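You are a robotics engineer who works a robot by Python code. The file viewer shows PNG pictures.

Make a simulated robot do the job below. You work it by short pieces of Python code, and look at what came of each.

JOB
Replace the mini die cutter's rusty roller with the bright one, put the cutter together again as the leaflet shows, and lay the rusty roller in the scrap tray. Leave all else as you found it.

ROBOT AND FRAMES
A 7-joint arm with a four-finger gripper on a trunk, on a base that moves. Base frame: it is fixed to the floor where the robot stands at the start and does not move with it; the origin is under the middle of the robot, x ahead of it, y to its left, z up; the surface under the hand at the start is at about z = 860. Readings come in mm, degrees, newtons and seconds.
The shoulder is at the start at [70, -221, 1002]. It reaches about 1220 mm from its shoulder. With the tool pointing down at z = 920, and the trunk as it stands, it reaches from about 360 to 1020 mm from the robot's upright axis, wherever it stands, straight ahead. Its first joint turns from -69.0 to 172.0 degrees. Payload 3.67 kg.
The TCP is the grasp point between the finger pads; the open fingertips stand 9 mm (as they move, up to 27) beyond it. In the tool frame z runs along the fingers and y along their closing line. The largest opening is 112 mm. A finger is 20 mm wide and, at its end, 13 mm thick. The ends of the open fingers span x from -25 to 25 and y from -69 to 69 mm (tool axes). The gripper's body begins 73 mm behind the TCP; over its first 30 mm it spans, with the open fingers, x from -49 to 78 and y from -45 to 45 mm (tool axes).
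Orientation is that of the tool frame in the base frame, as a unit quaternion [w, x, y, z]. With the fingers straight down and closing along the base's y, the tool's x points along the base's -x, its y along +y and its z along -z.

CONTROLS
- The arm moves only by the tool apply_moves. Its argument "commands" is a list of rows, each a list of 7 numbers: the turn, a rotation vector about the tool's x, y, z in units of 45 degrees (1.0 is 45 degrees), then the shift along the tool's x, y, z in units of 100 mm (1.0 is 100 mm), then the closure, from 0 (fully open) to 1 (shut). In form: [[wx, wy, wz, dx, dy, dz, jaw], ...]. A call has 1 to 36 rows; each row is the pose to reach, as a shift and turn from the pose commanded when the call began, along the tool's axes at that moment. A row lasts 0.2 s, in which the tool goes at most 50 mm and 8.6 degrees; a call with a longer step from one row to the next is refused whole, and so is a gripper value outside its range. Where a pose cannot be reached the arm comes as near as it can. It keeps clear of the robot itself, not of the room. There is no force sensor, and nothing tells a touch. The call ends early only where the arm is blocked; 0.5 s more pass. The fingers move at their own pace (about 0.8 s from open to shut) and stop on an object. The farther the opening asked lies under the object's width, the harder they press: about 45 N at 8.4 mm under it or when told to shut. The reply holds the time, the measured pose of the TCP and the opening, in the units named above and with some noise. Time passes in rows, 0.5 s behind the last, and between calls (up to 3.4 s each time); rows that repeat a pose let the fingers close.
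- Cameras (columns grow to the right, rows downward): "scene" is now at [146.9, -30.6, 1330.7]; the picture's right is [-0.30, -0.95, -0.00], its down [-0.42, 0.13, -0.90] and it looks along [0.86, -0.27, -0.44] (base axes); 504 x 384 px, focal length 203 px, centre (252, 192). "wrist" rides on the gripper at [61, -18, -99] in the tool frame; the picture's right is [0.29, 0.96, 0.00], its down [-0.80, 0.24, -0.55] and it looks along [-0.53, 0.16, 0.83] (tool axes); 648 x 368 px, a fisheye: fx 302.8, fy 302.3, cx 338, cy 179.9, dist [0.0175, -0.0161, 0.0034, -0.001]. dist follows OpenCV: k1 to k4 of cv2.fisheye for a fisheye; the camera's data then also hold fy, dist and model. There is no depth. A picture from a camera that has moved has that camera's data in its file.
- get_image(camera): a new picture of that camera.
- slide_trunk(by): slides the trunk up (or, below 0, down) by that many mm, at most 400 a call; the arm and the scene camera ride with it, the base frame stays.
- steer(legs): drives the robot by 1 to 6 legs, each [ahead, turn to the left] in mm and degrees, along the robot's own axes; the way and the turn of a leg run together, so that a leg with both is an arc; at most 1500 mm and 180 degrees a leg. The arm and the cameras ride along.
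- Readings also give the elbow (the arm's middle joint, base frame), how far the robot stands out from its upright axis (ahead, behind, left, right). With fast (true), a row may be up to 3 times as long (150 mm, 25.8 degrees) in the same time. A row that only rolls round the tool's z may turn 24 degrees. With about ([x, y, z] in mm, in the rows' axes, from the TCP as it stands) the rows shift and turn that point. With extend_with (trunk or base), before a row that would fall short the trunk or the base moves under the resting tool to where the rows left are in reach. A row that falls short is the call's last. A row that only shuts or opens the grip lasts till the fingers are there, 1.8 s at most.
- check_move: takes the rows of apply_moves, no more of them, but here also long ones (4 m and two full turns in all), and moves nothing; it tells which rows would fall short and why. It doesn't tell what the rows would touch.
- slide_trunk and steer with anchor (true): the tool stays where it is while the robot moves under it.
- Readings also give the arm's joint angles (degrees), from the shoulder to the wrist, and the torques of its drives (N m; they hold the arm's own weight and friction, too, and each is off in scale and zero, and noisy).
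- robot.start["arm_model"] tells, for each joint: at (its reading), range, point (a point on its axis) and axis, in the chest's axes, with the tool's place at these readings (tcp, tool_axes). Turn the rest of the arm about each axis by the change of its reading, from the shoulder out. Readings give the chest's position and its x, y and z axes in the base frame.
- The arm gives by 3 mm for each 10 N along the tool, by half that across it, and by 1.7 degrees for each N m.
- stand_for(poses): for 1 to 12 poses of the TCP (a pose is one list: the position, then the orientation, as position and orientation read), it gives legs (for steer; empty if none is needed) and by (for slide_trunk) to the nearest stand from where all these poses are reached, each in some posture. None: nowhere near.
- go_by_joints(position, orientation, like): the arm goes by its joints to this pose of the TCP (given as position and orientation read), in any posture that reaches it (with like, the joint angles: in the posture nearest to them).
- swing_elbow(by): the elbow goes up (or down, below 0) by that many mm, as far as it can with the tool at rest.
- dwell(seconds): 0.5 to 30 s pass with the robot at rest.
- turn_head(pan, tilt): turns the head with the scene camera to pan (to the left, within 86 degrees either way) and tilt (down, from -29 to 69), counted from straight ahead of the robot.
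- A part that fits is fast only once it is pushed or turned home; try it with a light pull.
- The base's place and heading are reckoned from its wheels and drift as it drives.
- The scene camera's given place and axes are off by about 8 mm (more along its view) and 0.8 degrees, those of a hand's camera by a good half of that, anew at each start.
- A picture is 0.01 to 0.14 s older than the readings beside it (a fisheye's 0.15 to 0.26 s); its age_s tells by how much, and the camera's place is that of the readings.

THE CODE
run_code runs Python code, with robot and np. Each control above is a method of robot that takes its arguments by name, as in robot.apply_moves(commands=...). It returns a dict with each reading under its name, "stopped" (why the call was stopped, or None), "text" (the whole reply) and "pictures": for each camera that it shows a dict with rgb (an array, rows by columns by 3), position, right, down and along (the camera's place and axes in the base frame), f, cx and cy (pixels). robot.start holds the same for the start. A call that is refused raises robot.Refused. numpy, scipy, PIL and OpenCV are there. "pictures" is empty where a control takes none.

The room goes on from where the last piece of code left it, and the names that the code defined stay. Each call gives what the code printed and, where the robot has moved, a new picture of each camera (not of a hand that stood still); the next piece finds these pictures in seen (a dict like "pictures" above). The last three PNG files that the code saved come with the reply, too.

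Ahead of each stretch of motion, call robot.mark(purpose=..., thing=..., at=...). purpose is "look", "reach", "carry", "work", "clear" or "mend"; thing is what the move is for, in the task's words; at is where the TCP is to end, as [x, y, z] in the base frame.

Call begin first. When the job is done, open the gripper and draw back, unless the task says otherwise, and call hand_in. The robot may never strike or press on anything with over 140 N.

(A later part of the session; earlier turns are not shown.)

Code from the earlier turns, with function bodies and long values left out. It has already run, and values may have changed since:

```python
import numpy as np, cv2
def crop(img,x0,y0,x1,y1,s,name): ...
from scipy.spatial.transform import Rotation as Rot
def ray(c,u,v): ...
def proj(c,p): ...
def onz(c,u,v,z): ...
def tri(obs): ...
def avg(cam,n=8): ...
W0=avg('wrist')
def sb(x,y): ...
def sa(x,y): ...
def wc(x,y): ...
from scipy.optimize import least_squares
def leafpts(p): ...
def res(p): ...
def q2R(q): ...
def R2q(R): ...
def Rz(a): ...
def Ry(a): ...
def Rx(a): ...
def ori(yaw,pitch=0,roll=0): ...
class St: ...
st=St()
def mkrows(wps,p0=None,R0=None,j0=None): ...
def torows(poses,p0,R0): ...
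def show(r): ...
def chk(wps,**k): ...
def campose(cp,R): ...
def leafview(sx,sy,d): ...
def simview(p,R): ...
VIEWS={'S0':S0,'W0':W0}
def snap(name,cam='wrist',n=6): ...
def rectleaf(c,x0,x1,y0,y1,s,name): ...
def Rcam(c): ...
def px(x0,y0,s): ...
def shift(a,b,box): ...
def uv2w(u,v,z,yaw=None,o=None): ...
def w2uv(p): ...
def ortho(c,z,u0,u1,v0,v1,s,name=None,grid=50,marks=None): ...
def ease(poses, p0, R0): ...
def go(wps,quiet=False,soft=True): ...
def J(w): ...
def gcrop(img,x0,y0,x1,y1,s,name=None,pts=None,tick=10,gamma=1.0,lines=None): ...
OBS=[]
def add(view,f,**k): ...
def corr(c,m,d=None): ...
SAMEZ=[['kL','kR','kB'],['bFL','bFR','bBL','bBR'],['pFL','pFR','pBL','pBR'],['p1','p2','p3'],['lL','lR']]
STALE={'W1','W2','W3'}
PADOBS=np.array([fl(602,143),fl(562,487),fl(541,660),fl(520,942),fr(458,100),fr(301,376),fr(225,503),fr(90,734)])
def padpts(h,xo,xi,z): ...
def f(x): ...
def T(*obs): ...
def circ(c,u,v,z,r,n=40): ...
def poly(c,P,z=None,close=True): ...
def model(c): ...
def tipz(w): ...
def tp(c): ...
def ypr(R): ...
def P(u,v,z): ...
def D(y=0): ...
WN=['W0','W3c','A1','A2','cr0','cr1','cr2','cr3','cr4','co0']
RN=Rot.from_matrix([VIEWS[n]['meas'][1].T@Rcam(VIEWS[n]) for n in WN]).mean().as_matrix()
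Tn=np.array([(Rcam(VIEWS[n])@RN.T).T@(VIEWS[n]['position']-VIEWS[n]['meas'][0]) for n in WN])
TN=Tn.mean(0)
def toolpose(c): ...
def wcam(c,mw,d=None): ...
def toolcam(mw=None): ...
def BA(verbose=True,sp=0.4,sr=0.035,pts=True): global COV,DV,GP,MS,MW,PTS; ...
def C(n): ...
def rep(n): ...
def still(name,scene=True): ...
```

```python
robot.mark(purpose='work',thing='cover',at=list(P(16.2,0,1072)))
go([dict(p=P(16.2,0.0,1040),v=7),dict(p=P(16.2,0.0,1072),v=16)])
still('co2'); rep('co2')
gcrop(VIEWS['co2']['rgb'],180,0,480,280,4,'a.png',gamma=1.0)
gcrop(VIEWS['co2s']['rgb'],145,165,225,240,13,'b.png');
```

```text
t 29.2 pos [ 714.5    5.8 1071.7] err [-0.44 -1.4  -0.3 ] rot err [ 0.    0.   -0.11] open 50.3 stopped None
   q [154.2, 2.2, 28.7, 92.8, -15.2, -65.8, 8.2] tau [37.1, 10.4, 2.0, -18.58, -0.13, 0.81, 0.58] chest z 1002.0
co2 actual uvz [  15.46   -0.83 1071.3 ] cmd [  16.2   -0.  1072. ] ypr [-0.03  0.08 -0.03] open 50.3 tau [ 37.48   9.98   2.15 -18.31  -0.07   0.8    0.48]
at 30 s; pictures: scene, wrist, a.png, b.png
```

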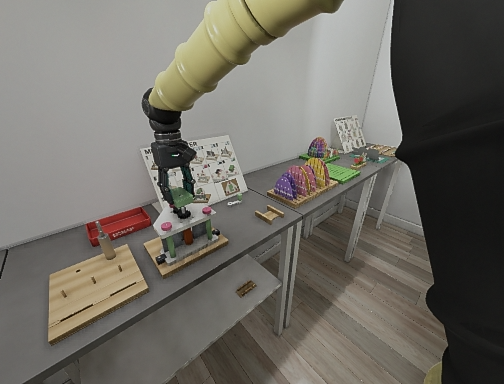

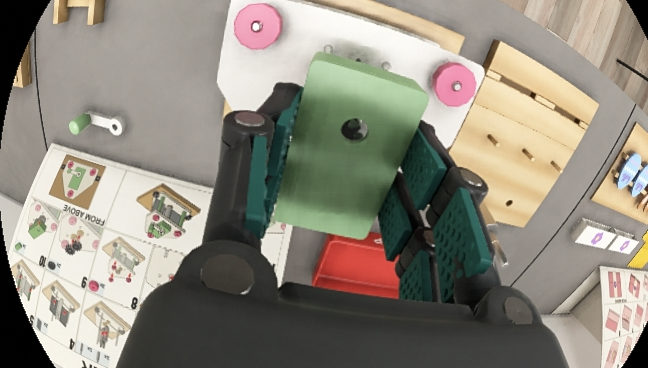

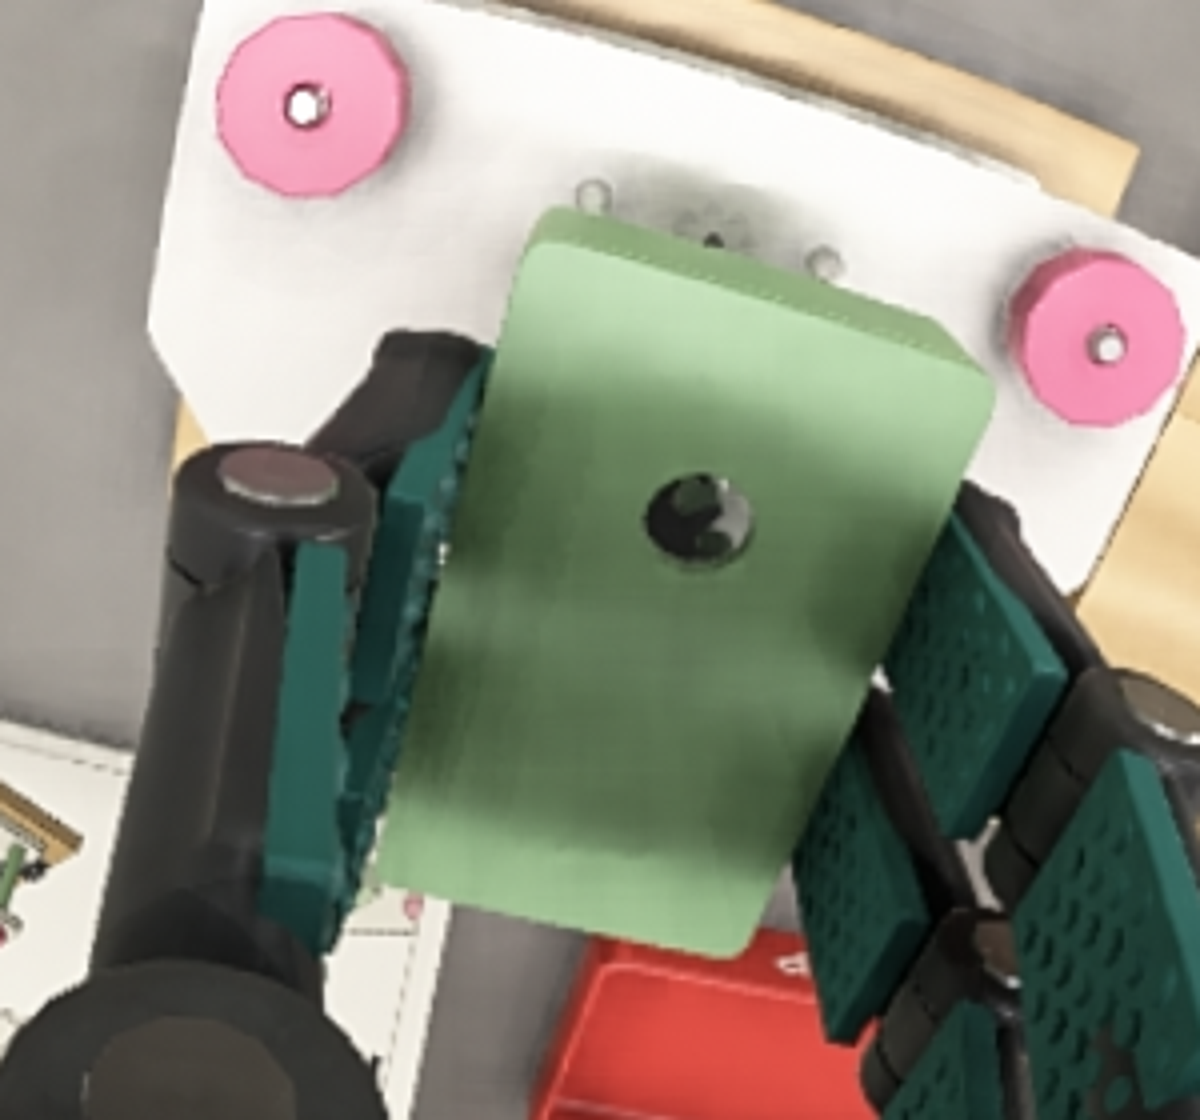

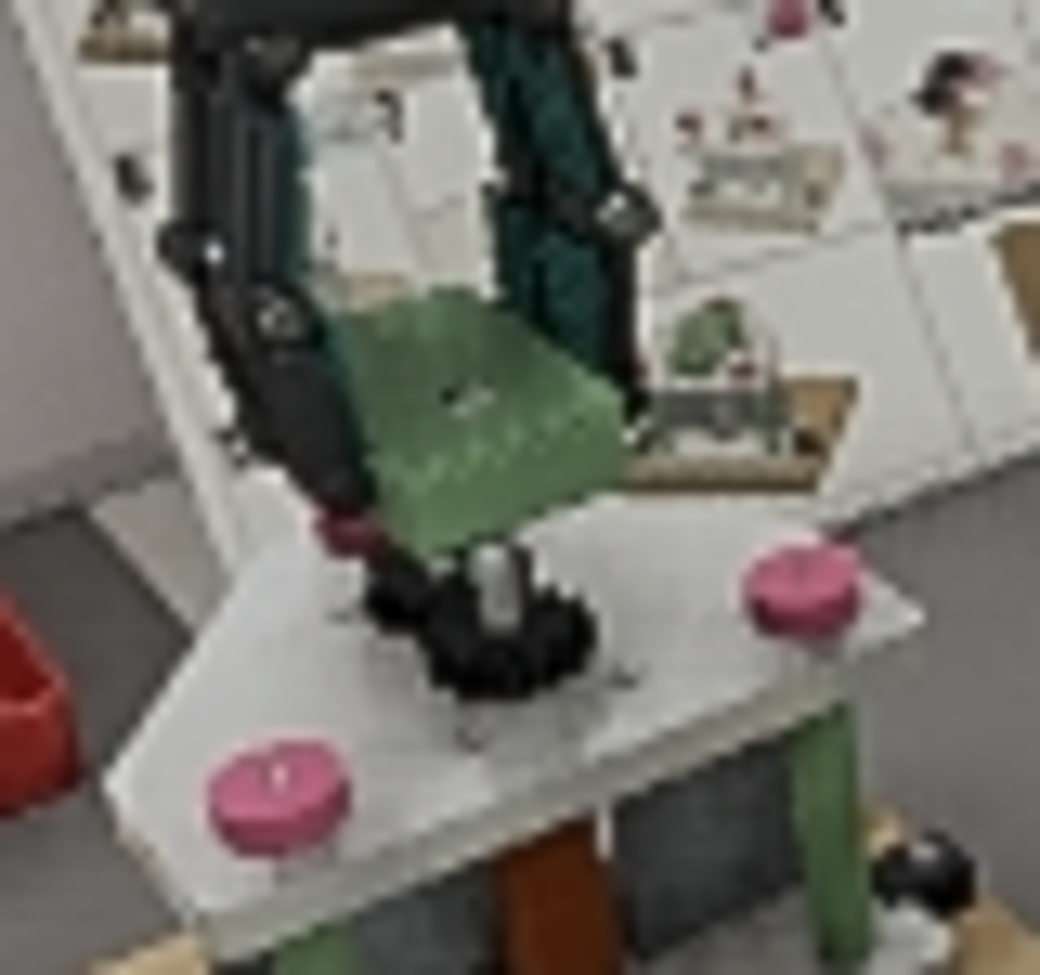

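```python
robot.mark(purpose='carry',thing='cover',at=list(P(130,-175,892.5)))
go([dict(p=P(100,-145,1048),v=42),dict(p=P(128,-173,940),v=40),dict(p=P(130,-175,904),v=22),dict(p=P(130,-175,892.5),v=6)])
still('co3'); rep('co3')
gcrop(VIEWS['co3']['rgb'],180,0,480,280,3,'a.png',gamma=1.0)
print(shift(VIEWS['co2']['rgb'],VIEWS['co3']['rgb'],(325,100,385,160)))
```

```text
t 32.6 pos [ 888.9 -106.4  892. ] err [-0.48  1.05 -0.5 ] rot err [ 0.    0.   -0.11] open 50.3 stopped None
   q [131.5, 5.3, 21.2, 75.7, -22.2, -60.5, -1.6] tau [52.93, 4.48, 3.88, -17.48, -0.09, 0.79, 0.52] chest z 1002.2
co3 actual uvz [ 129.98 -174.06  891.68] cmd [ 130.  -175.   892.5] ypr [-0.06  0.15  0.03] open 50.3 tau [ 53.32   4.76   4.2  -17.48  -0.07   0.82   0.52]
((-0.7954503478504833, 0.17535630429000193), 0.3365812407599555)
at 33 s; pictures: scene, wrist, a.png
```

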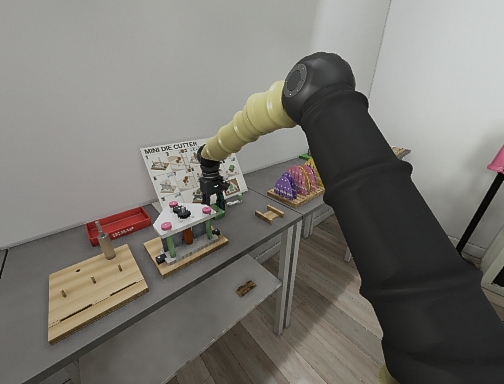

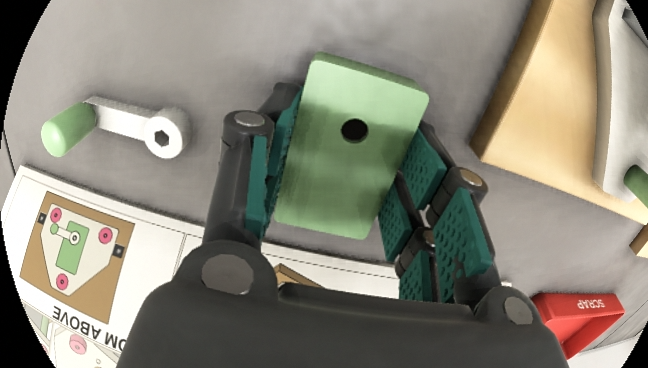

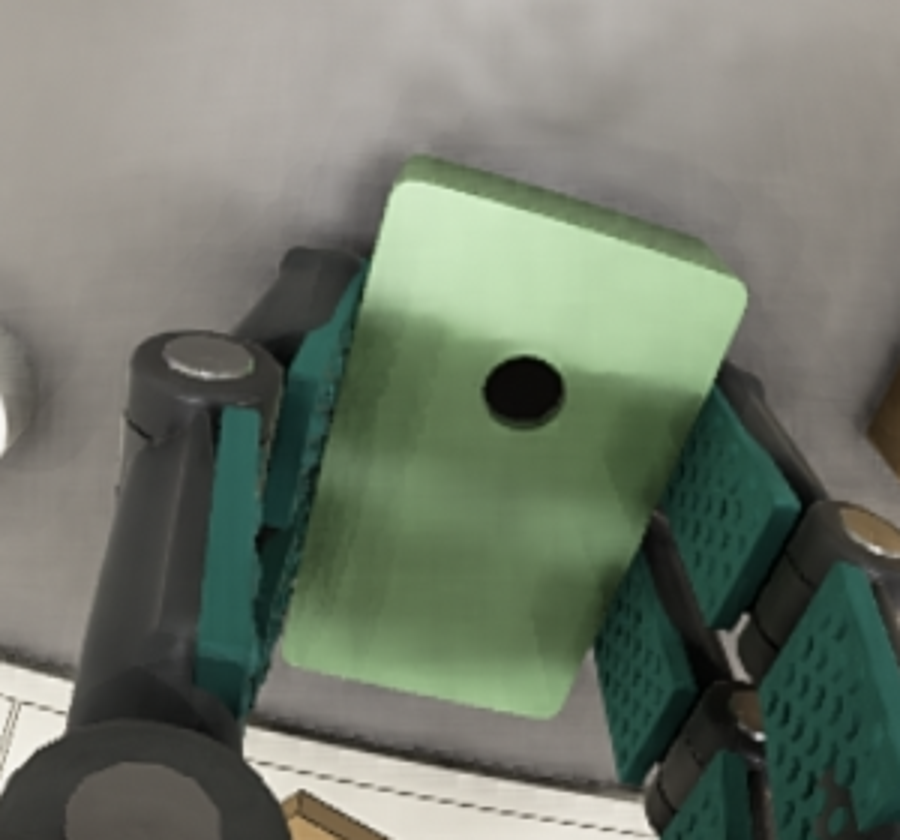

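```python
robot.mark(purpose='clear',thing='cover',at=list(P(130,-175,940)))
go([dict(j=J(66),jnow=True,n=2)],quiet=True)
snap('co4'); print(shift(VIEWS['co4']['rgb'],VIEWS['co3']['rgb'],(330,105,380,155)))
go([dict(p=P(128,-173,945),v=30)],soft=False,quiet=True)
robot.mark(purpose='reach',thing='gears',at=list(P(16,0,1020)))
go([dict(p=P(100,-150,1055),v=45),dict(p=P(14,0.3,1062),v=42)])
still('g0'); rep('g0')
gcrop(VIEWS['g0']['rgb'],280,40,410,200,8,'a.png',gamma=.7)
gcrop(VIEWS['g0s']['rgb'],155,190,220,235,16,'b.png',gamma=.7);
```

```text
((-0.561498249642046, 0.6493788229695028), 1.103582861328125)
t 36.9 pos [ 712.3    5.9 1060.7] err [-0.5  -0.69 -1.3 ] rot err [-0.11 -0.02 -0.11] open 66.0 stopped None
   q [154.0, 2.2, 28.7, 93.9, -15.6, -64.6, 8.6] tau [37.92, 10.39, 2.41, -18.46, -0.01, 0.8, 0.49] chest z 1002.7
g0 actual uvz [  13.2     0.15 1060.7 ] cmd [  14.     0.3 1062. ] ypr [-0.13  0.11  0.1 ] open 66.0 tau [ 37.09  11.07   1.99 -18.61  -0.07   0.79   0.47]
at 37 s; pictures: scene, wrist, a.png, b.png
```

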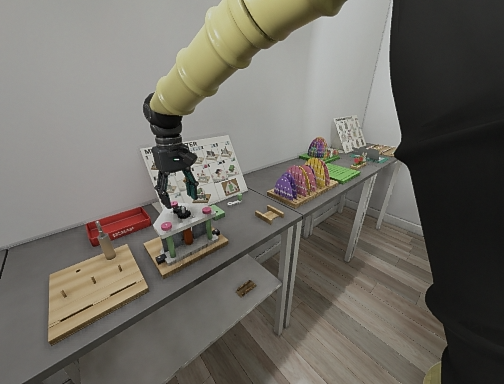

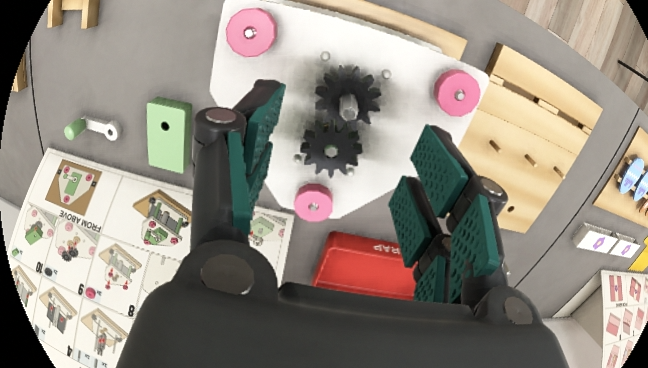

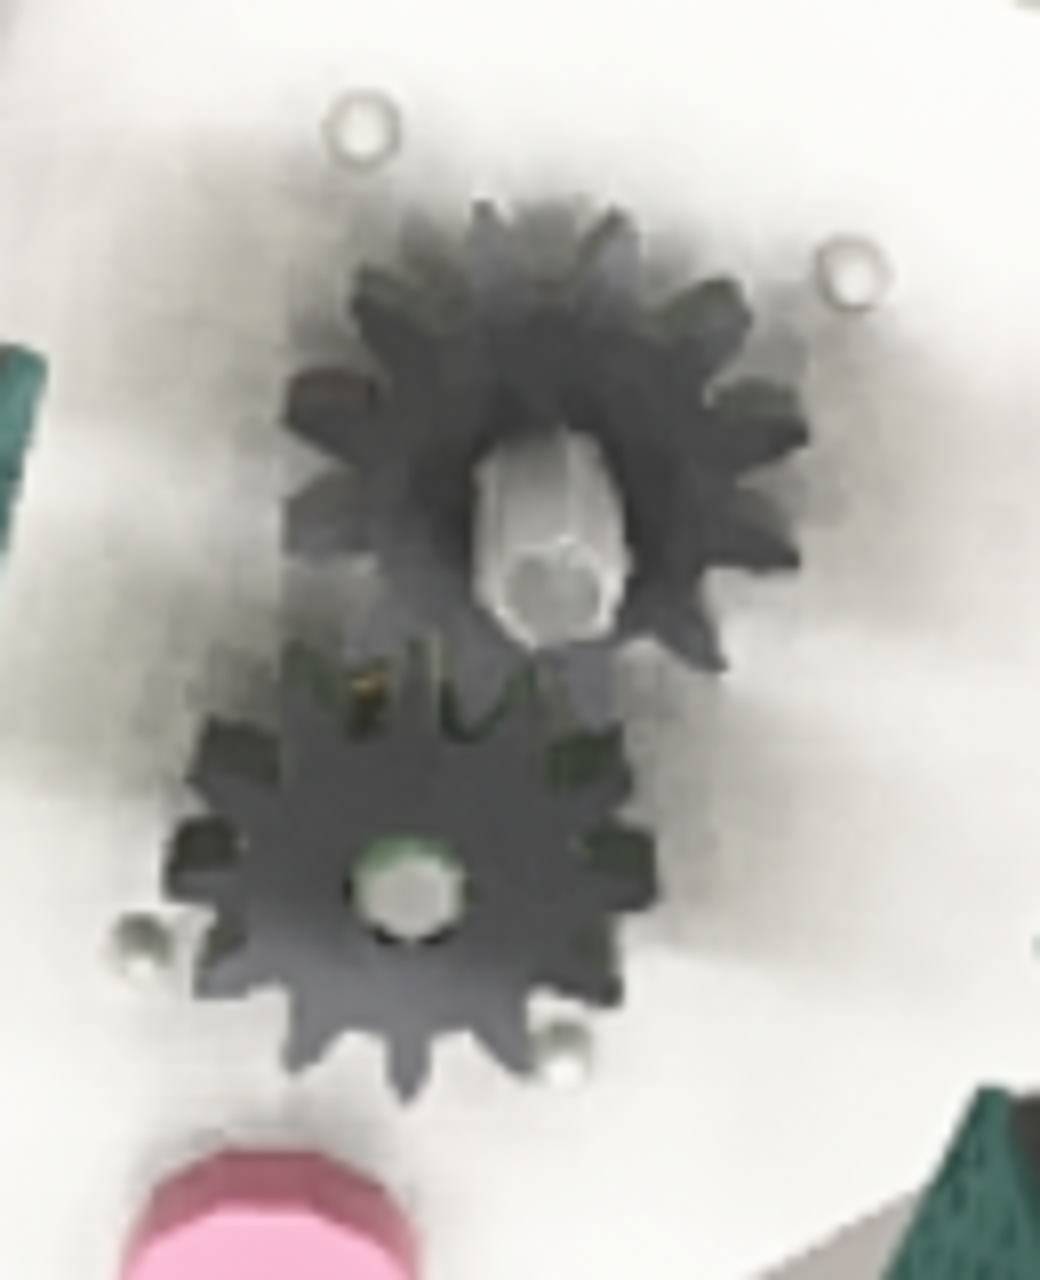

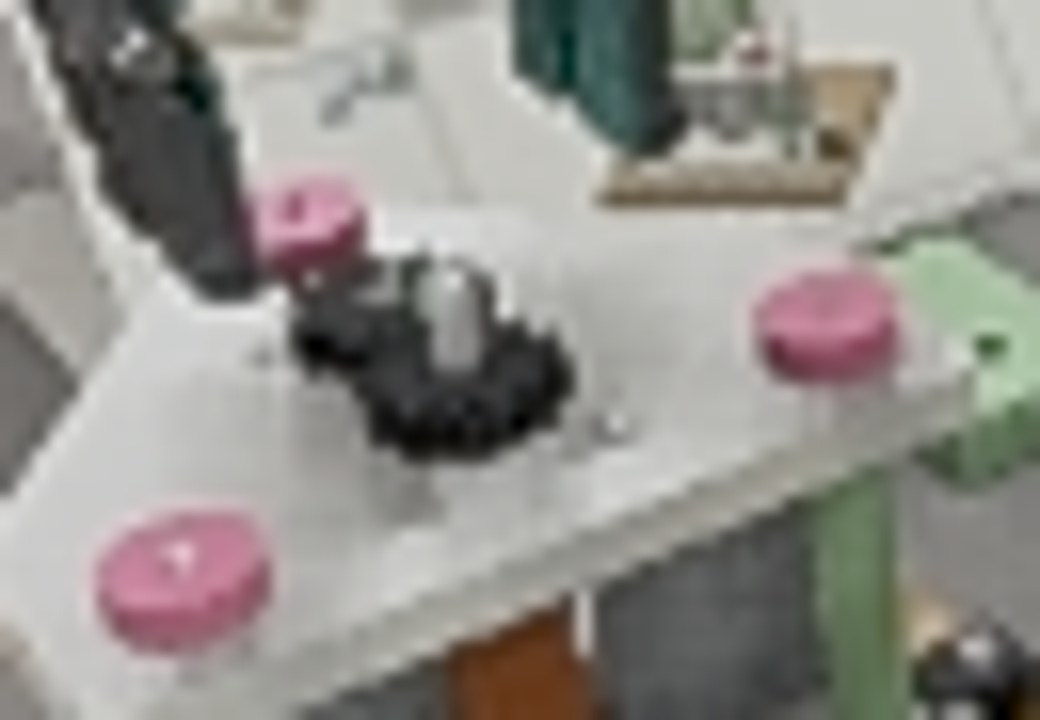

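```python
def fitpose(n,**k):
    # refine a view's position from known landmarks
    c=VIEWS[n]
    def f(d):
        cc=wcam(c,MW,d); return np.r_[np.concatenate([proj(cc,PTS[m])-np.array(q) for m,q in k.items()])/.3,d[:3]/.4,d[3:]/.035]
    s=least_squares(f,np.zeros(6)); DV[n]=s.x; print(n,'dv',s.x,'res',s.fun[:-6]*.3)
def knobc(n,k,half=9):
    # centre of a knob's bore: the non-pink blob near the prediction
    c=C(n); q=proj(c,PTS[k]); x,y=int(round(q[0])),int(round(q[1]))
    S=8; sub=cv2.resize(c['rgb'][y-half:y+half+1,x-half:x+half+1],None,fx=S,fy=S,interpolation=cv2.INTER_CUBIC).astype(float)
    pink=(sub[...,0]-sub[...,1])/(sub[...,0]+1); ref=np.median(np.r_[pink[0],pink[-1],pink[:,0],pink[:,-1]])
    m=(pink<ref*.55).astype(np.uint8); nl,lab,stt,cen=cv2.connectedComponentsWithStats(m); i=1+np.argmax(stt[1:,4])
    ys,xs=np.nonzero(lab==i); hull=cv2.convexHull(np.c_[xs,ys].astype(np.float32)); M=cv2.moments(hull)
    return np.array([x-half+(M['m10']/M['m00']+.5)/S-.5,y-half+(M['m01']/M['m00']+.5)/S-.5])
for n in ['co1','co2','g0']:
    kk={k:knobc(n,k,11) for k in (['kL','kR','kB'] if n!='co2' else ['kL','kR'])}; print(n,kk)
    for k,q in kk.items(): OBS.append((n,k,q))
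BA(pts=True)
g=px(280,40,8); c=C('g0')
tipsF=[g(284,415),g(284,552),g(724,668),g(800,566),g(808,436),g(750,322),g(352,300)]
tipsB=[g(166,890),g(197,995),g(290,1070),g(406,1104),g(530,1078),g(620,1003),g(656,900),g(632,785),g(188,778)]
for z in (998,1000,1002,1004):
    out=[]
    for T_ in (tipsF,tipsB):
        Q=np.array([w2uv(onz(c,*q,z))[:2] for q in T_]); s=least_squares(lambda x:np.hypot(*(Q-x[:2]).T)-x[2],[*Q.mean(0),18]); a=np.degrees(np.arctan2(*(Q-s.x[:2]).T[::-1]))
        out+=[s.x,np.degrees(np.angle(np.exp(1j*np.radians(a*12)).mean()))/12]
    print(z,*out)
ortho(c,1001,-30,65,-35,35,12,'a.png',grid=10);
T(('g0',g(412,890)),('g0s',px(155,190,16)(378,287)))
T(('g0',g(555,590)),('co1',px(180,0,4)(708,593)),('cr0',px(315,130,14)(432,443)))
```

```text
co1 {'kL': array([493.01, 117.44]), 'kR': array([225.64,  37.81]), 'kB': array([311.22, 247.56])}
co2 {'kL': array([456.62,  86.03]), 'kR': array([256.15,  26.1 ])}
g0 {'kL': array([459.38,  94.75]), 'kR': array([249.55,  32.56]), 'kB': array([313.39, 206.53])}
MW [  64.16  -21.74 -103.98    0.14    0.09    0.53] sd [0.32 0.3  0.67 0.07 0.07 0.06]
MS [ 3.23  4.24 11.69 -0.69  0.3   0.28] sd [1.96 2.59 2.63 0.22 0.18 0.14]
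rms 0.2132864156767214 g [-0.14 -0.26  0.18 -0.02  0.2   0.01]
   A1 [-0.4  -0.23  0.33  0.01  0.01  0.01]
   A2 [ 0.25 -0.36 -0.2  -0.01 -0.01 -0.03]
   S0 [ 0.   -0.02 -0.03  0.    0.   -0.  ]
   W0 [ 0.21  0.13  0.07  0.03 -0.01 -0.02]
   W1 [-3.54  2.01 -1.68  0.09  0.14 -0.55]
   co0 [-0.35 -0.17 -0.02 -0.04  0.01  0.12]
   co1 [-0.99  0.07 -0.37  0.    0.01 -0.01]
   co2 [ 0.72  0.39 -0.23  0.   -0.01 -0.01]
   cr0 [0.07 0.47 0.14 0.   0.   0.01]
   cr2 [-0.11  0.06  0.01  0.    0.    0.  ]
   g0 [ 0.41 -0.3   0.31 -0.   -0.    0.  ]
bBL uv [111.57 108.79 876.74] sd [0.56 0.65 1.17]
bBR uv [ 112.43 -109.56  876.79] sd [0.6  0.5  1.17]
bFL uv [-59.72 108.77 876.69] sd [0.47 0.45 1.16]
bFR uv [ -59.64 -109.27  876.79] sd [0.44 0.51 1.16]
hub uv [  -0.2    -1.14 1022.59] sd [0.24 0.24 0.72]
kB uv [  79.44   -0.59 1000.62] sd [0.3  0.26 0.73]
kL uv [ -24.23   61.55 1000.53] sd [0.28 0.29 0.73]
kR uv [ -24.37  -62.18 1000.77] sd [0.24 0.28 0.72]
lL uv [ -8.8   95.29 895.03] sd [0.67 0.56 1.87]
p1 uv [ 32.89 189.64 896.51] sd [0.41 0.79 1.29]
p2 uv [ 33.48 249.85 896.5 ] sd [0.49 1.   1.3 ]
p3 uv [ 33.45 310.16 896.49] sd [0.6  1.25 1.3 ]
pBL uv [147.32 338.58 874.77] sd [0.65 1.38 1.26]
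pBR uv [147.83 150.05 874.75] sd [0.56 0.77 1.25]
pFL uv [-72.6  338.87 874.86] sd [0.83 1.12 1.25]
pFR uv [-72.86 149.37 874.68] sd [0.53 0.53 1.25]
  big A1 p1 [-0.36  0.71]
  big S0 pFR [-0.04 -0.71]
998 [ 1.14  0.15 19.47] -0.4958503576481254 [35.6  -0.11 19.41] 14.81657685199079
1000 [ 0.52 -0.12 19.23] -0.4958503584580111 [34.56 -0.38 19.18] 14.81657685035733
1002 [-0.11 -0.39 19.  ] -0.49585035422363016 [33.53 -0.64 18.94] 14.816576841580792
1004 [-0.73 -0.65 18.77] -0.49585036414936495 [32.49 -0.9  18.71] 14.816576833684211
[  33.6     0.37 1002.85] [array([1.4, 1.6]), array([0.4, 0.1])]
[  -0.41   -0.63 1022.78] [array([-0.2,  0.2]), array([-0.4, -0.9]), array([-0.5,  0.6])]
at 37 s; pictures: a.png
```

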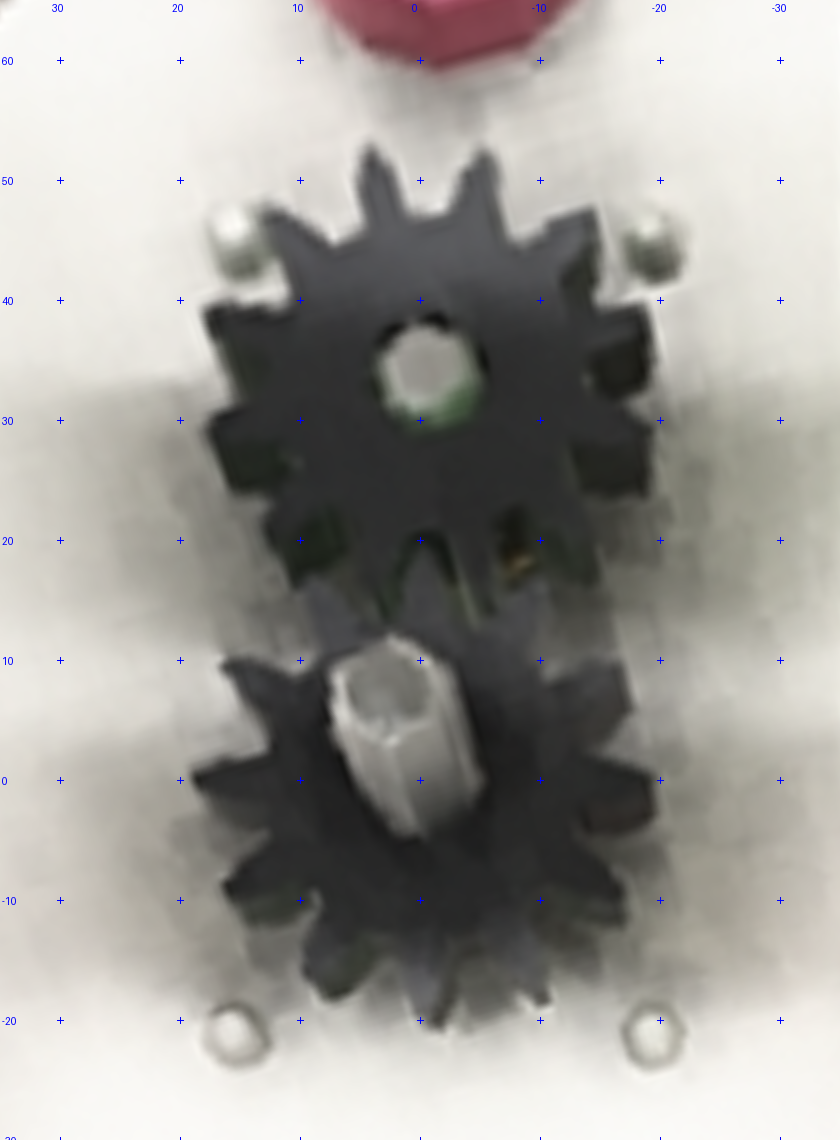

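```python
robot.mark(purpose='reach',thing='front gear',at=list(P(-15.2,0,1020.7)))
go([dict(p=P(-15.2,0,1040),j=J(52),jnow=True,v=20),dict(p=P(-15.2,0,1020.7),v=10)],quiet=True)
go([dict(j=J(30),jnow=True,n=2)])
still('g1'); 
def autopose(n,ks=('kL','kR','kB'),half=12):
    fitpose(n,**{k:knobc(n,k,half) for k in ks}); rep(n)
gcrop(VIEWS['g1']['rgb'],240,60,460,280,5,'a.png',gamma=.7)
autopose('g1',('kL','kR'))
```

```text
t 39.4 pos [ 686.4   -6.2 1019.1] err [ 0.22 -0.8  -1.6 ] rot err [ 0.    0.   -0.11] open 38.7 stopped None
   q [154.9, 2.9, 27.7, 100.7, -16.2, -58.8, 9.3] tau [35.49, 10.49, 1.89, -17.79, -0.13, 0.83, 0.51] chest z 1000.8
g1 dv [-1.27 -0.57  1.37 -0.04 -0.01  0.11] res [ 1.32 -1.97 -0.93  1.63]
g1 actual uvz [ -16.79   -0.66 1020.49] cmd [ -15.2   -0.  1020.7] ypr [0.1  0.12 0.07] open 38.7 tau [ 36.12   9.67   1.68 -17.79  -0.12   0.92   0.54]
at 40 s; pictures: scene, wrist, a.png
```

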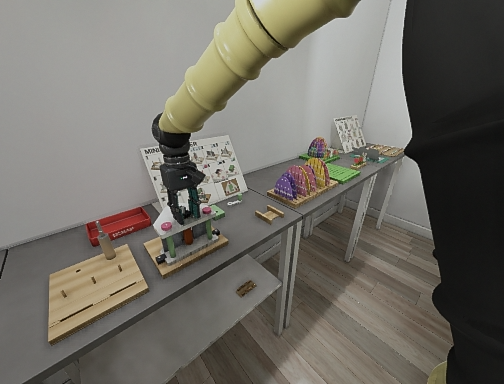

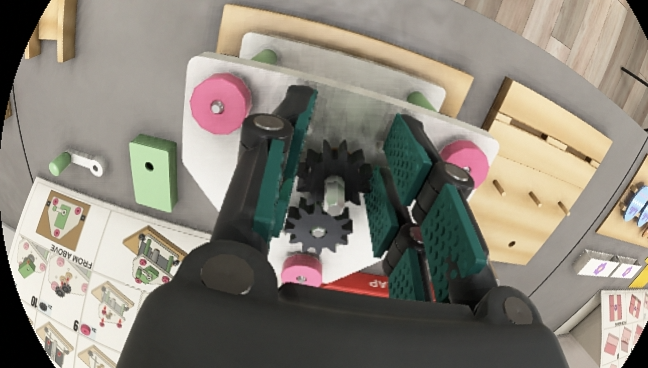

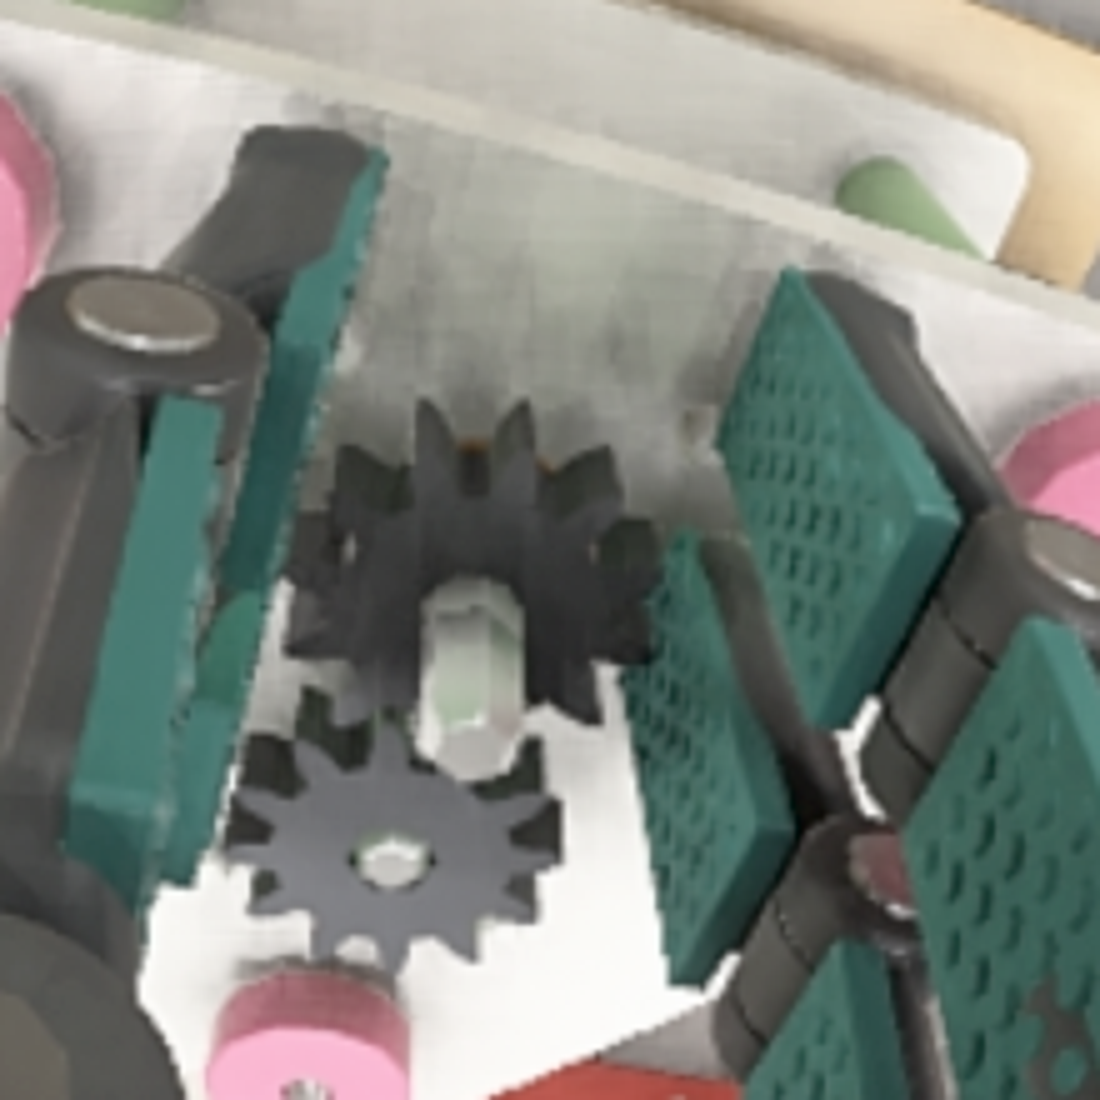

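```python
DV.pop('g1'); autopose('g1',('kR',))
robot.mark(purpose='work',thing='front gear',at=list(P(-15.2,0,1065)))
go([dict(p=P(-15.2,0,1054),v=8),dict(p=P(-15.2,0,1066),v=14)])
still('g2'); rep('g2')
gcrop(VIEWS['g2']['rgb'],260,70,420,240,6,'a.png',gamma=.7)
gcrop(VIEWS['g2s']['rgb'],150,170,220,235,14,'b.png',gamma=.7);
```

```text
g1 dv [ 0.38 -0.57  0.27 -0.   -0.    0.  ] res [-0.19  0.01]
g1 actual uvz [ -15.29   -1.32 1019.38] cmd [ -15.2   -0.  1020.7] ypr [-0.01  0.13  0.11] open 38.7 tau [ 36.12   9.67   1.68 -17.79  -0.12   0.92   0.54]
t 41.7 pos [ 685.8   -6.6 1066.7] err [-0.38 -1.2   0.7 ] rot err [ 0.    0.   -0.11] open 38.7 stopped None
   q [157.0, 3.4, 28.4, 97.9, -15.1, -63.7, 8.6] tau [35.03, 9.66, 2.09, -18.24, -0.07, 0.78, 0.58] chest z 1000.8
g2 actual uvz [ -15.95   -0.77 1066.31] cmd [ -15.2   -0.  1066. ] ypr [-0.06  0.07  0.08] open 38.7 tau [ 35.03  10.49   1.91 -18.5   -0.1    0.94   0.53]
at 42 s; pictures: scene, wrist, a.png, b.png
```

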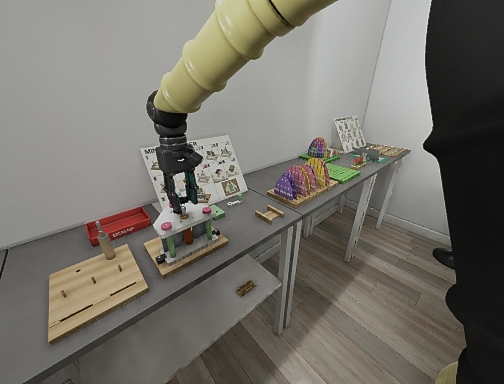

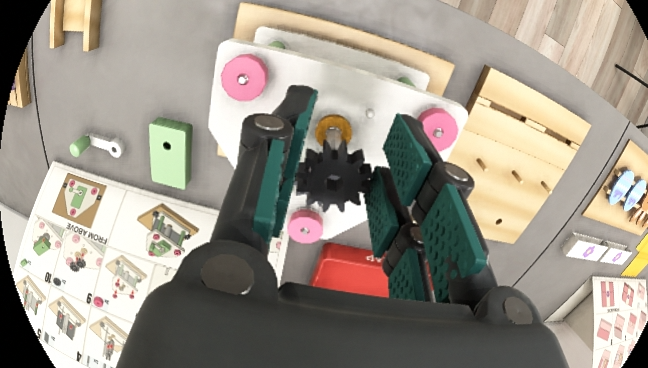

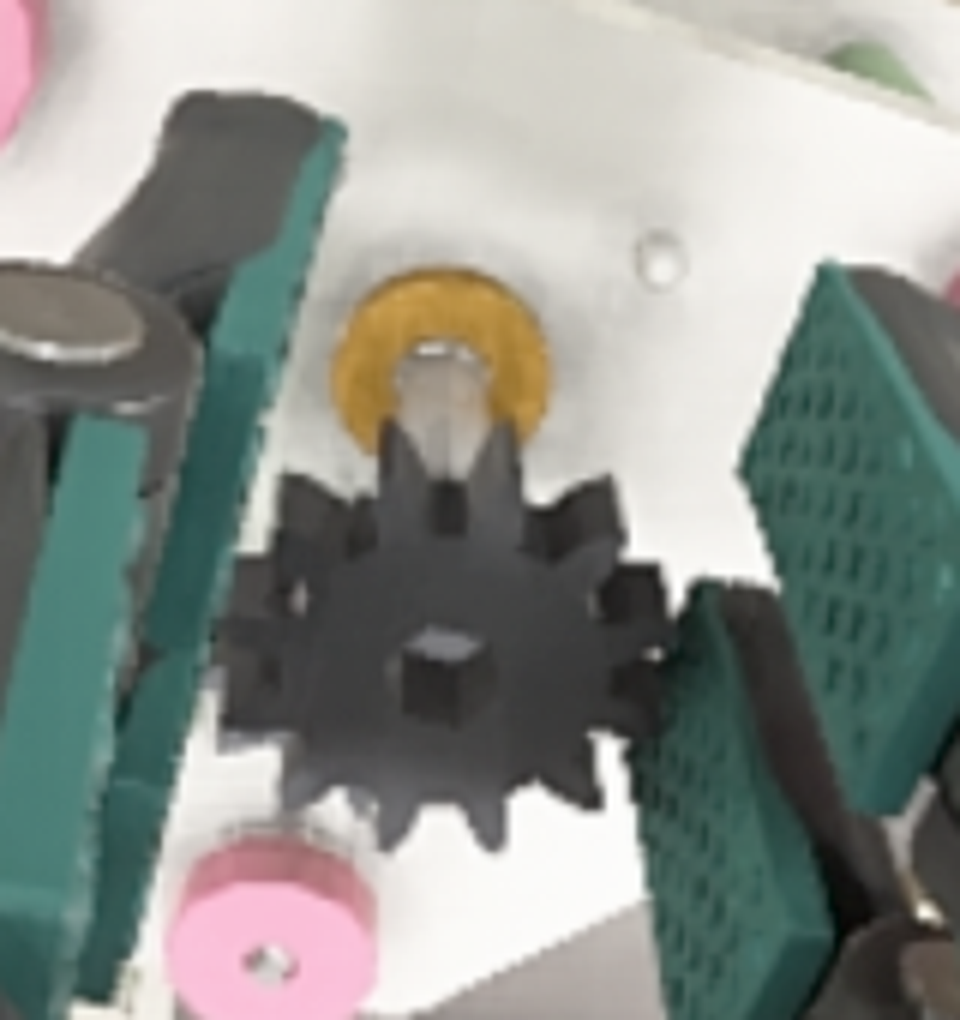

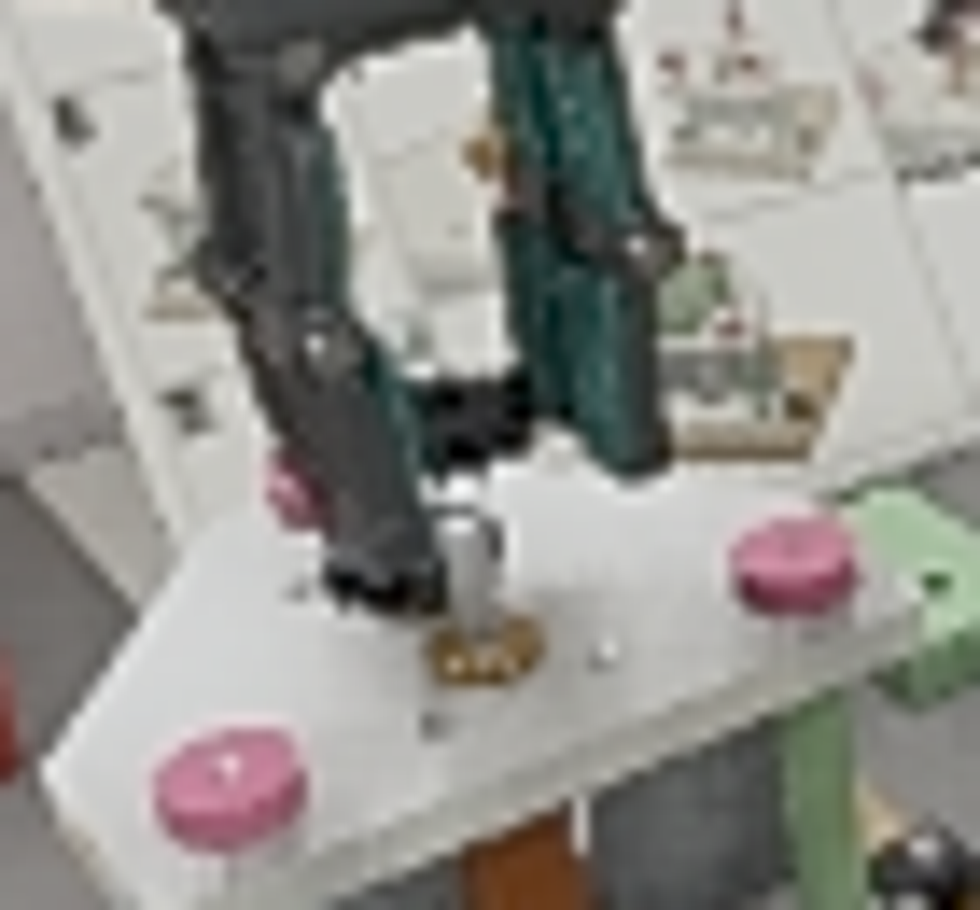

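```python
def intool(q,z):
    c=toolcam(); d=ray(c,*q); return c['position']+d*(z-c['position'][2])/d[2]
def fitgear(Q,z=None,R=19.0):
    def f(x):
        A=np.array([intool(q,x[2] if z is None else z)[:2] for q in Q]); return np.hypot(*(A-x[:2]).T)-R
    s=least_squares(f,[-15,0,17]); zz=s.x[2] if z is None else z
    A=np.array([intool(q,zz)[:2] for q in Q])-s.x[:2]; a=np.arctan2(A[:,1],-A[:,0])
    return s.x[:2],zz,np.degrees(np.angle(np.exp(12j*a).mean()))/12,s.fun
g=px(260,70,6)
GF_top=[g(386,851),g(497,851),g(600,807),g(218,733),g(221,636),g(670,645)]
print(fitgear(GF_top))
GF_bot=[g(388,417),g(511,416),g(610,477),g(283,475),g(661,564)]
print(fitgear(GF_bot))
```

```text
(array([-16.83,   0.39]), np.float64(20.308823714782452), np.float64(0.9519974235114693), array([-0.16, -0.2 ,  0.09,  0.66, -0.51,  0.08]))
(array([-16.62,   0.82]), np.float64(32.19183324383846), np.float64(0.39888279723750397), array([-0.02,  0.18, -0.23, -0.03,  0.09]))
at 42 s; pictures: none, as the robot has not moved
```

```python
def setdown(u,v,z,via,name,wopen):
    go(via+[dict(p=P(u,v,z+12),v=25),dict(p=P(u,v,z),v=6)],quiet=True)
    snap(name+'a'); show(st.last)
    go([dict(j=J(wopen),jnow=True,n=2)],quiet=True)
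    snap(name+'b'); VIEWS[name+'b']['open']=st.last['opening']
robot.mark(purpose='carry',thing='front gear',at=list(P(32,-178,888.5)))
setdown(32,-178,888.5,[dict(p=P(20,-140,1046),v=42),dict(p=P(31,-176,940),v=40)],'g3',53)
gcrop(VIEWS['g3b']['rgb'],260,70,420,240,5,'a.png',gamma=.7)
robot.mark(purpose='clear',thing='front gear',at=list(P(32,-178,930)))
go([dict(p=P(32,-177,935),v=30)],soft=False,quiet=True)
robot.mark(purpose='reach',thing='rear gear',at=list(P(18.5,0,1020.7)))
go([dict(p=P(28,-150,1055),v=45),dict(p=P(18.5,0,1062),v=42)])
still('g4'); autopose('g4')
gcrop(VIEWS['g4']['rgb'],280,40,410,200,8,'b.png',gamma=.7)
ortho(C('g4'),1002,-30,65,-35,35,12,'c.png',grid=10);
```

```text
t 44.8 pos [ 801.8 -149.5  887.8] err [ 0.98  0.01 -0.7 ] rot err [-0.02  0.11 -0.11] open 38.7 stopped None
   q [140.0, 9.7, 18.5, 93.0, -24.3, -52.6, 0.2] tau [46.12, 2.38, 4.22, -16.27, -0.04, 0.89, 0.53] chest z 1001.3
t 48.3 pos [ 717.8    7.7 1061.5] err [ 0.75 -0.42 -0.5 ] rot err [-0.02  0.11 -0.11] open 53.3 stopped None
   q [153.6, 2.0, 28.6, 93.1, -15.4, -65.0, 8.4] tau [37.48, 11.04, 2.14, -18.73, 0.01, 0.69, 0.48] chest z 1000.7
g4 dv [-0.58 -0.69  0.05 -0.    0.01 -0.02] res [ 0.13  0.06  0.05 -0.27 -0.29 -0.05]
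g4 actual uvz [  18.19   -0.97 1061.38] cmd [  18.5   -0.  1062. ] ypr [-0.11  0.11  0.1 ] open 53.3 tau [ 37.54  10.9    1.99 -18.59  -0.17   0.91   0.52]
at 49 s; pictures: scene, wrist, a.png, b.png, c.png
```

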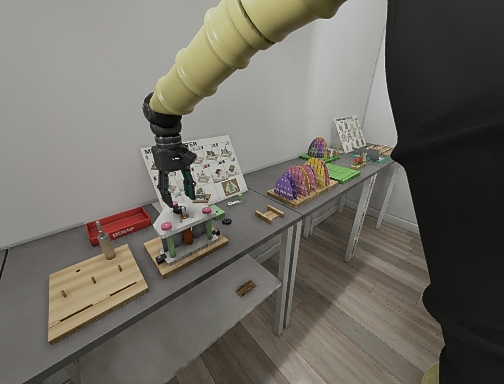

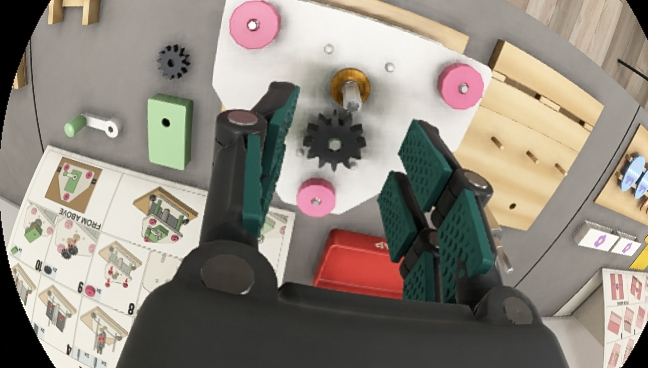

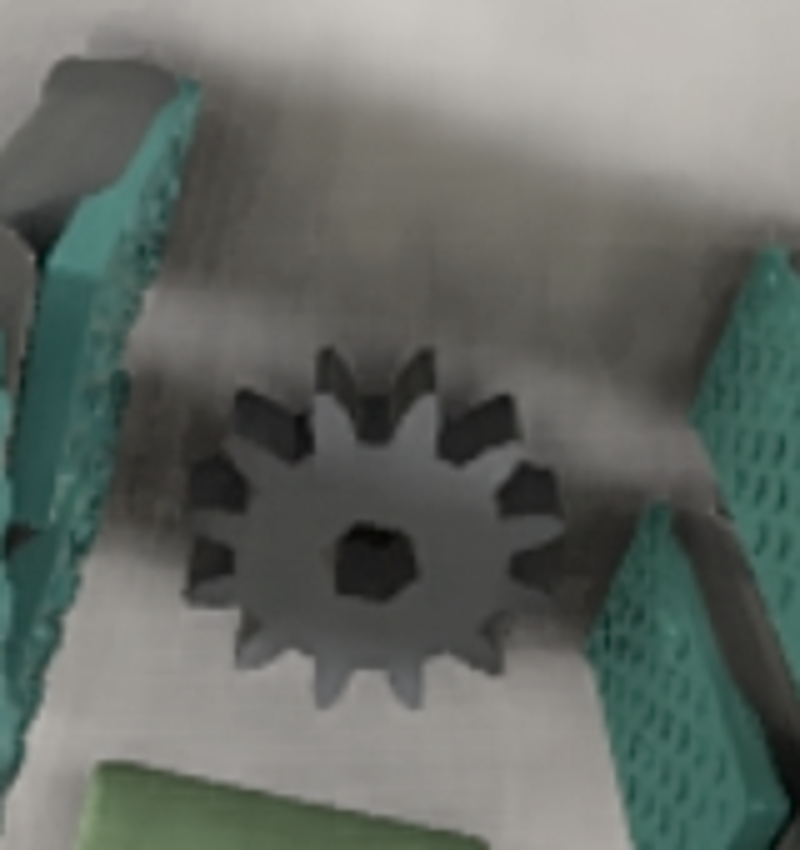

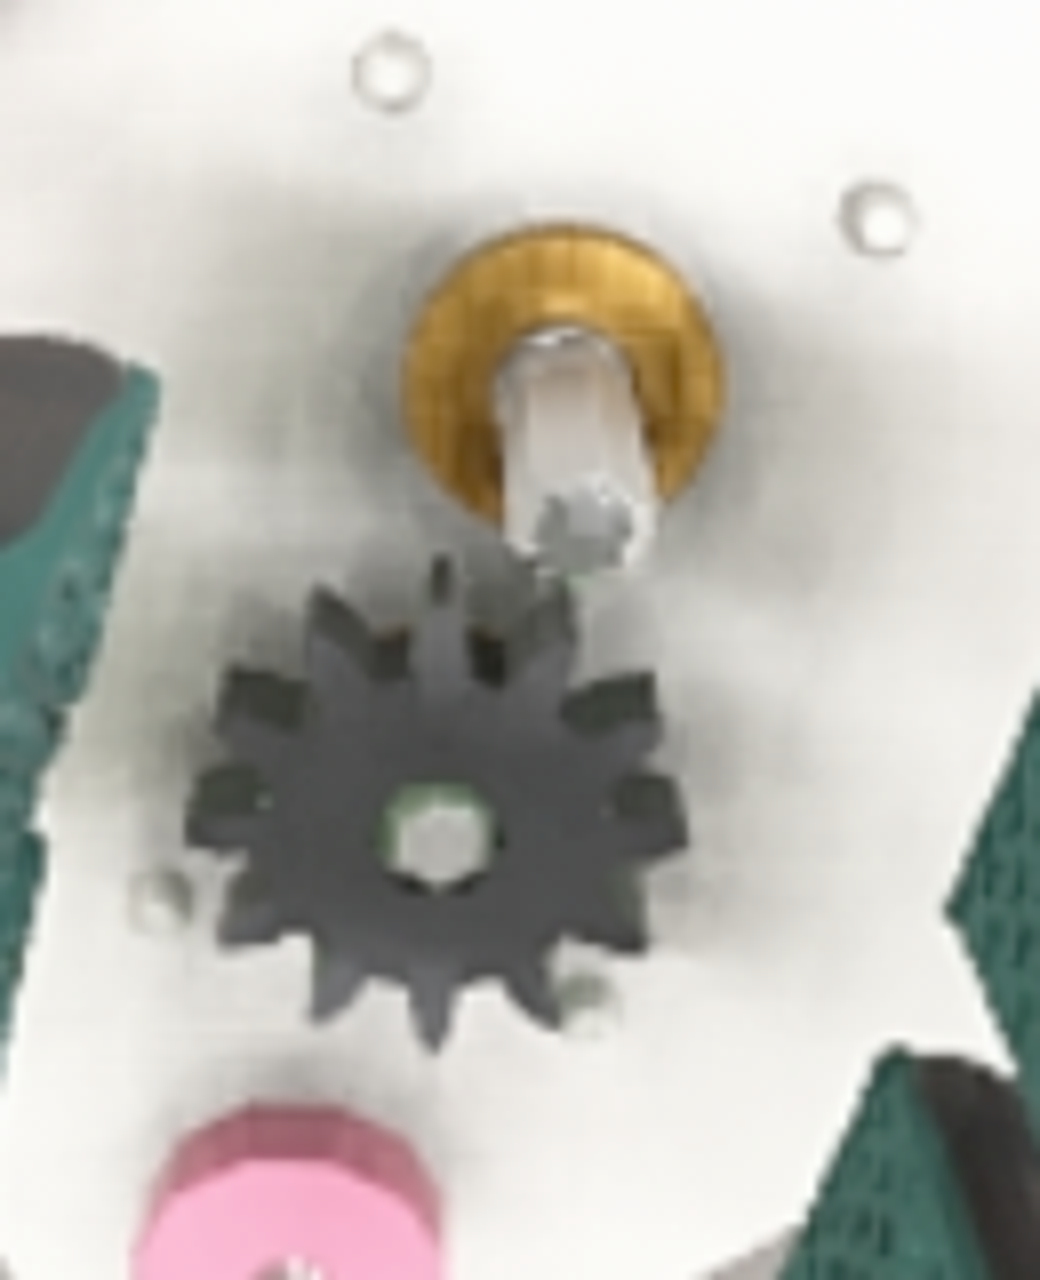

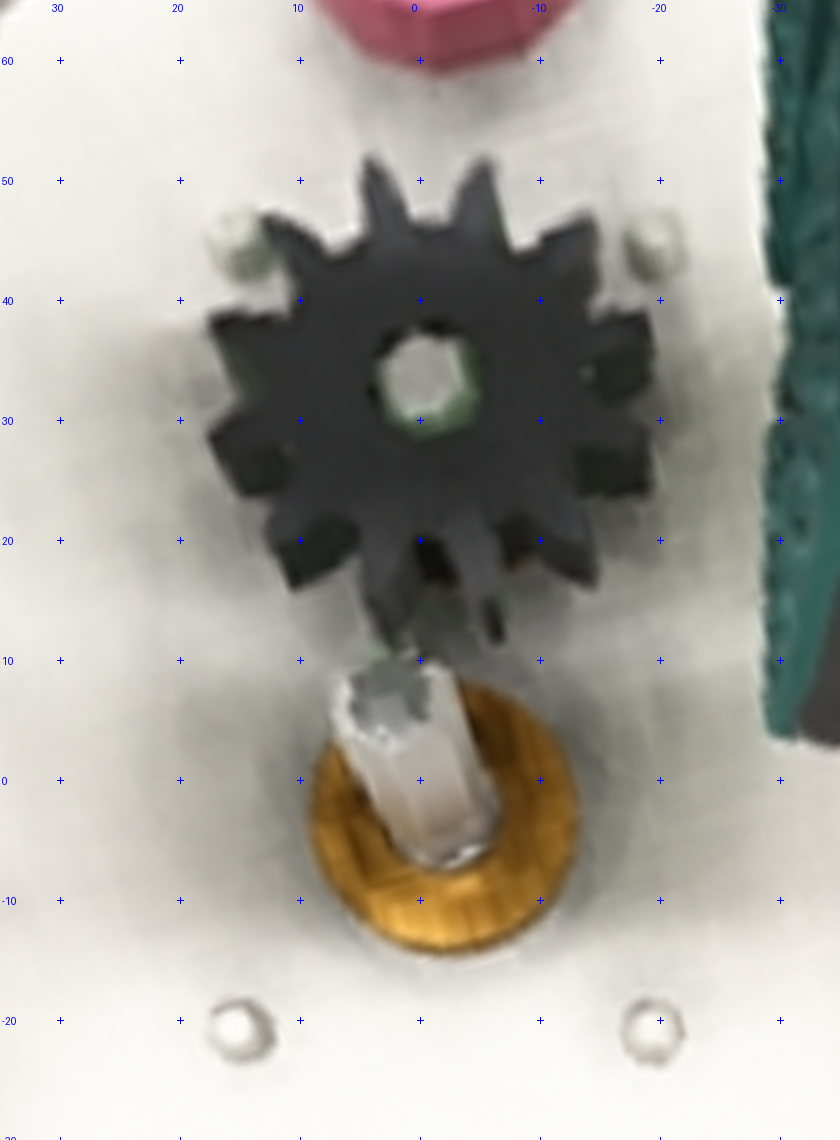

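```python
go([dict(p=P(18.3,0.2,1038),v=22),dict(p=P(18.3,0.2,1020.7),v=10)],quiet=True)
go([dict(j=J(28),jnow=True,n=2)])
still('g5'); autopose('g5',('kL','kR'))
gcrop(VIEWS['g5']['rgb'],260,70,420,240,5,'a.png',gamma=.7)
robot.mark(purpose='work',thing='rear gear',at=list(P(18.3,0,1066)))
go([dict(p=P(18.3,0.2,1037),v=8),dict(p=P(18.3,0.2,1066),v=16)])
still('g6'); autopose('g6',('kL','kR'))
gcrop(VIEWS['g6']['rgb'],260,70,420,240,6,'b.png',gamma=.7)
```

```text
t 50.7 pos [ 717.     8.2 1020.3] err [ 0.22 -0.02 -0.4 ] rot err [-0.02  0.11 -0.11] open 37.5 stopped None
   q [151.9, 1.4, 27.9, 95.5, -15.9, -60.7, 8.8] tau [38.86, 10.02, 2.61, -18.15, -0.03, 0.78, 0.54] chest z 1000.7
g5 dv [ 0.3  -0.29  0.19 -0.    0.   -0.01] res [-0.08  0.21 -0.08 -0.17]
g5 actual uvz [  18.49   -0.17 1020.33] cmd [  18.3    0.2 1020.7] ypr [-0.07  0.14  0.02] open 37.5 tau [ 39.05  10.57   2.21 -18.09  -0.01   0.88   0.53]
t 52.9 pos [ 717.4    7.7 1065.1] err [ 0.62 -0.52 -0.9 ] rot err [-0.02  0.11 -0.11] open 37.5 stopped None
   q [153.8, 1.8, 28.4, 92.8, -15.0, -65.3, 8.0] tau [37.87, 10.88, 1.66, -18.1, -0.04, 0.79, 0.48] chest z 1000.7
g6 dv [-0.07  0.19 -0.02  0.    0.   -0.01] res [-0.07  0.2   0.09 -0.17]
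g6 actual uvz [  18.49   -0.16 1064.93] cmd [  18.3    0.2 1066. ] ypr [-0.06  0.02  0.02] open 37.5 tau [ 38.57  10.62   2.02 -18.47  -0.07   0.85   0.51]
at 53 s; pictures: scene, wrist, a.png, b.png
```

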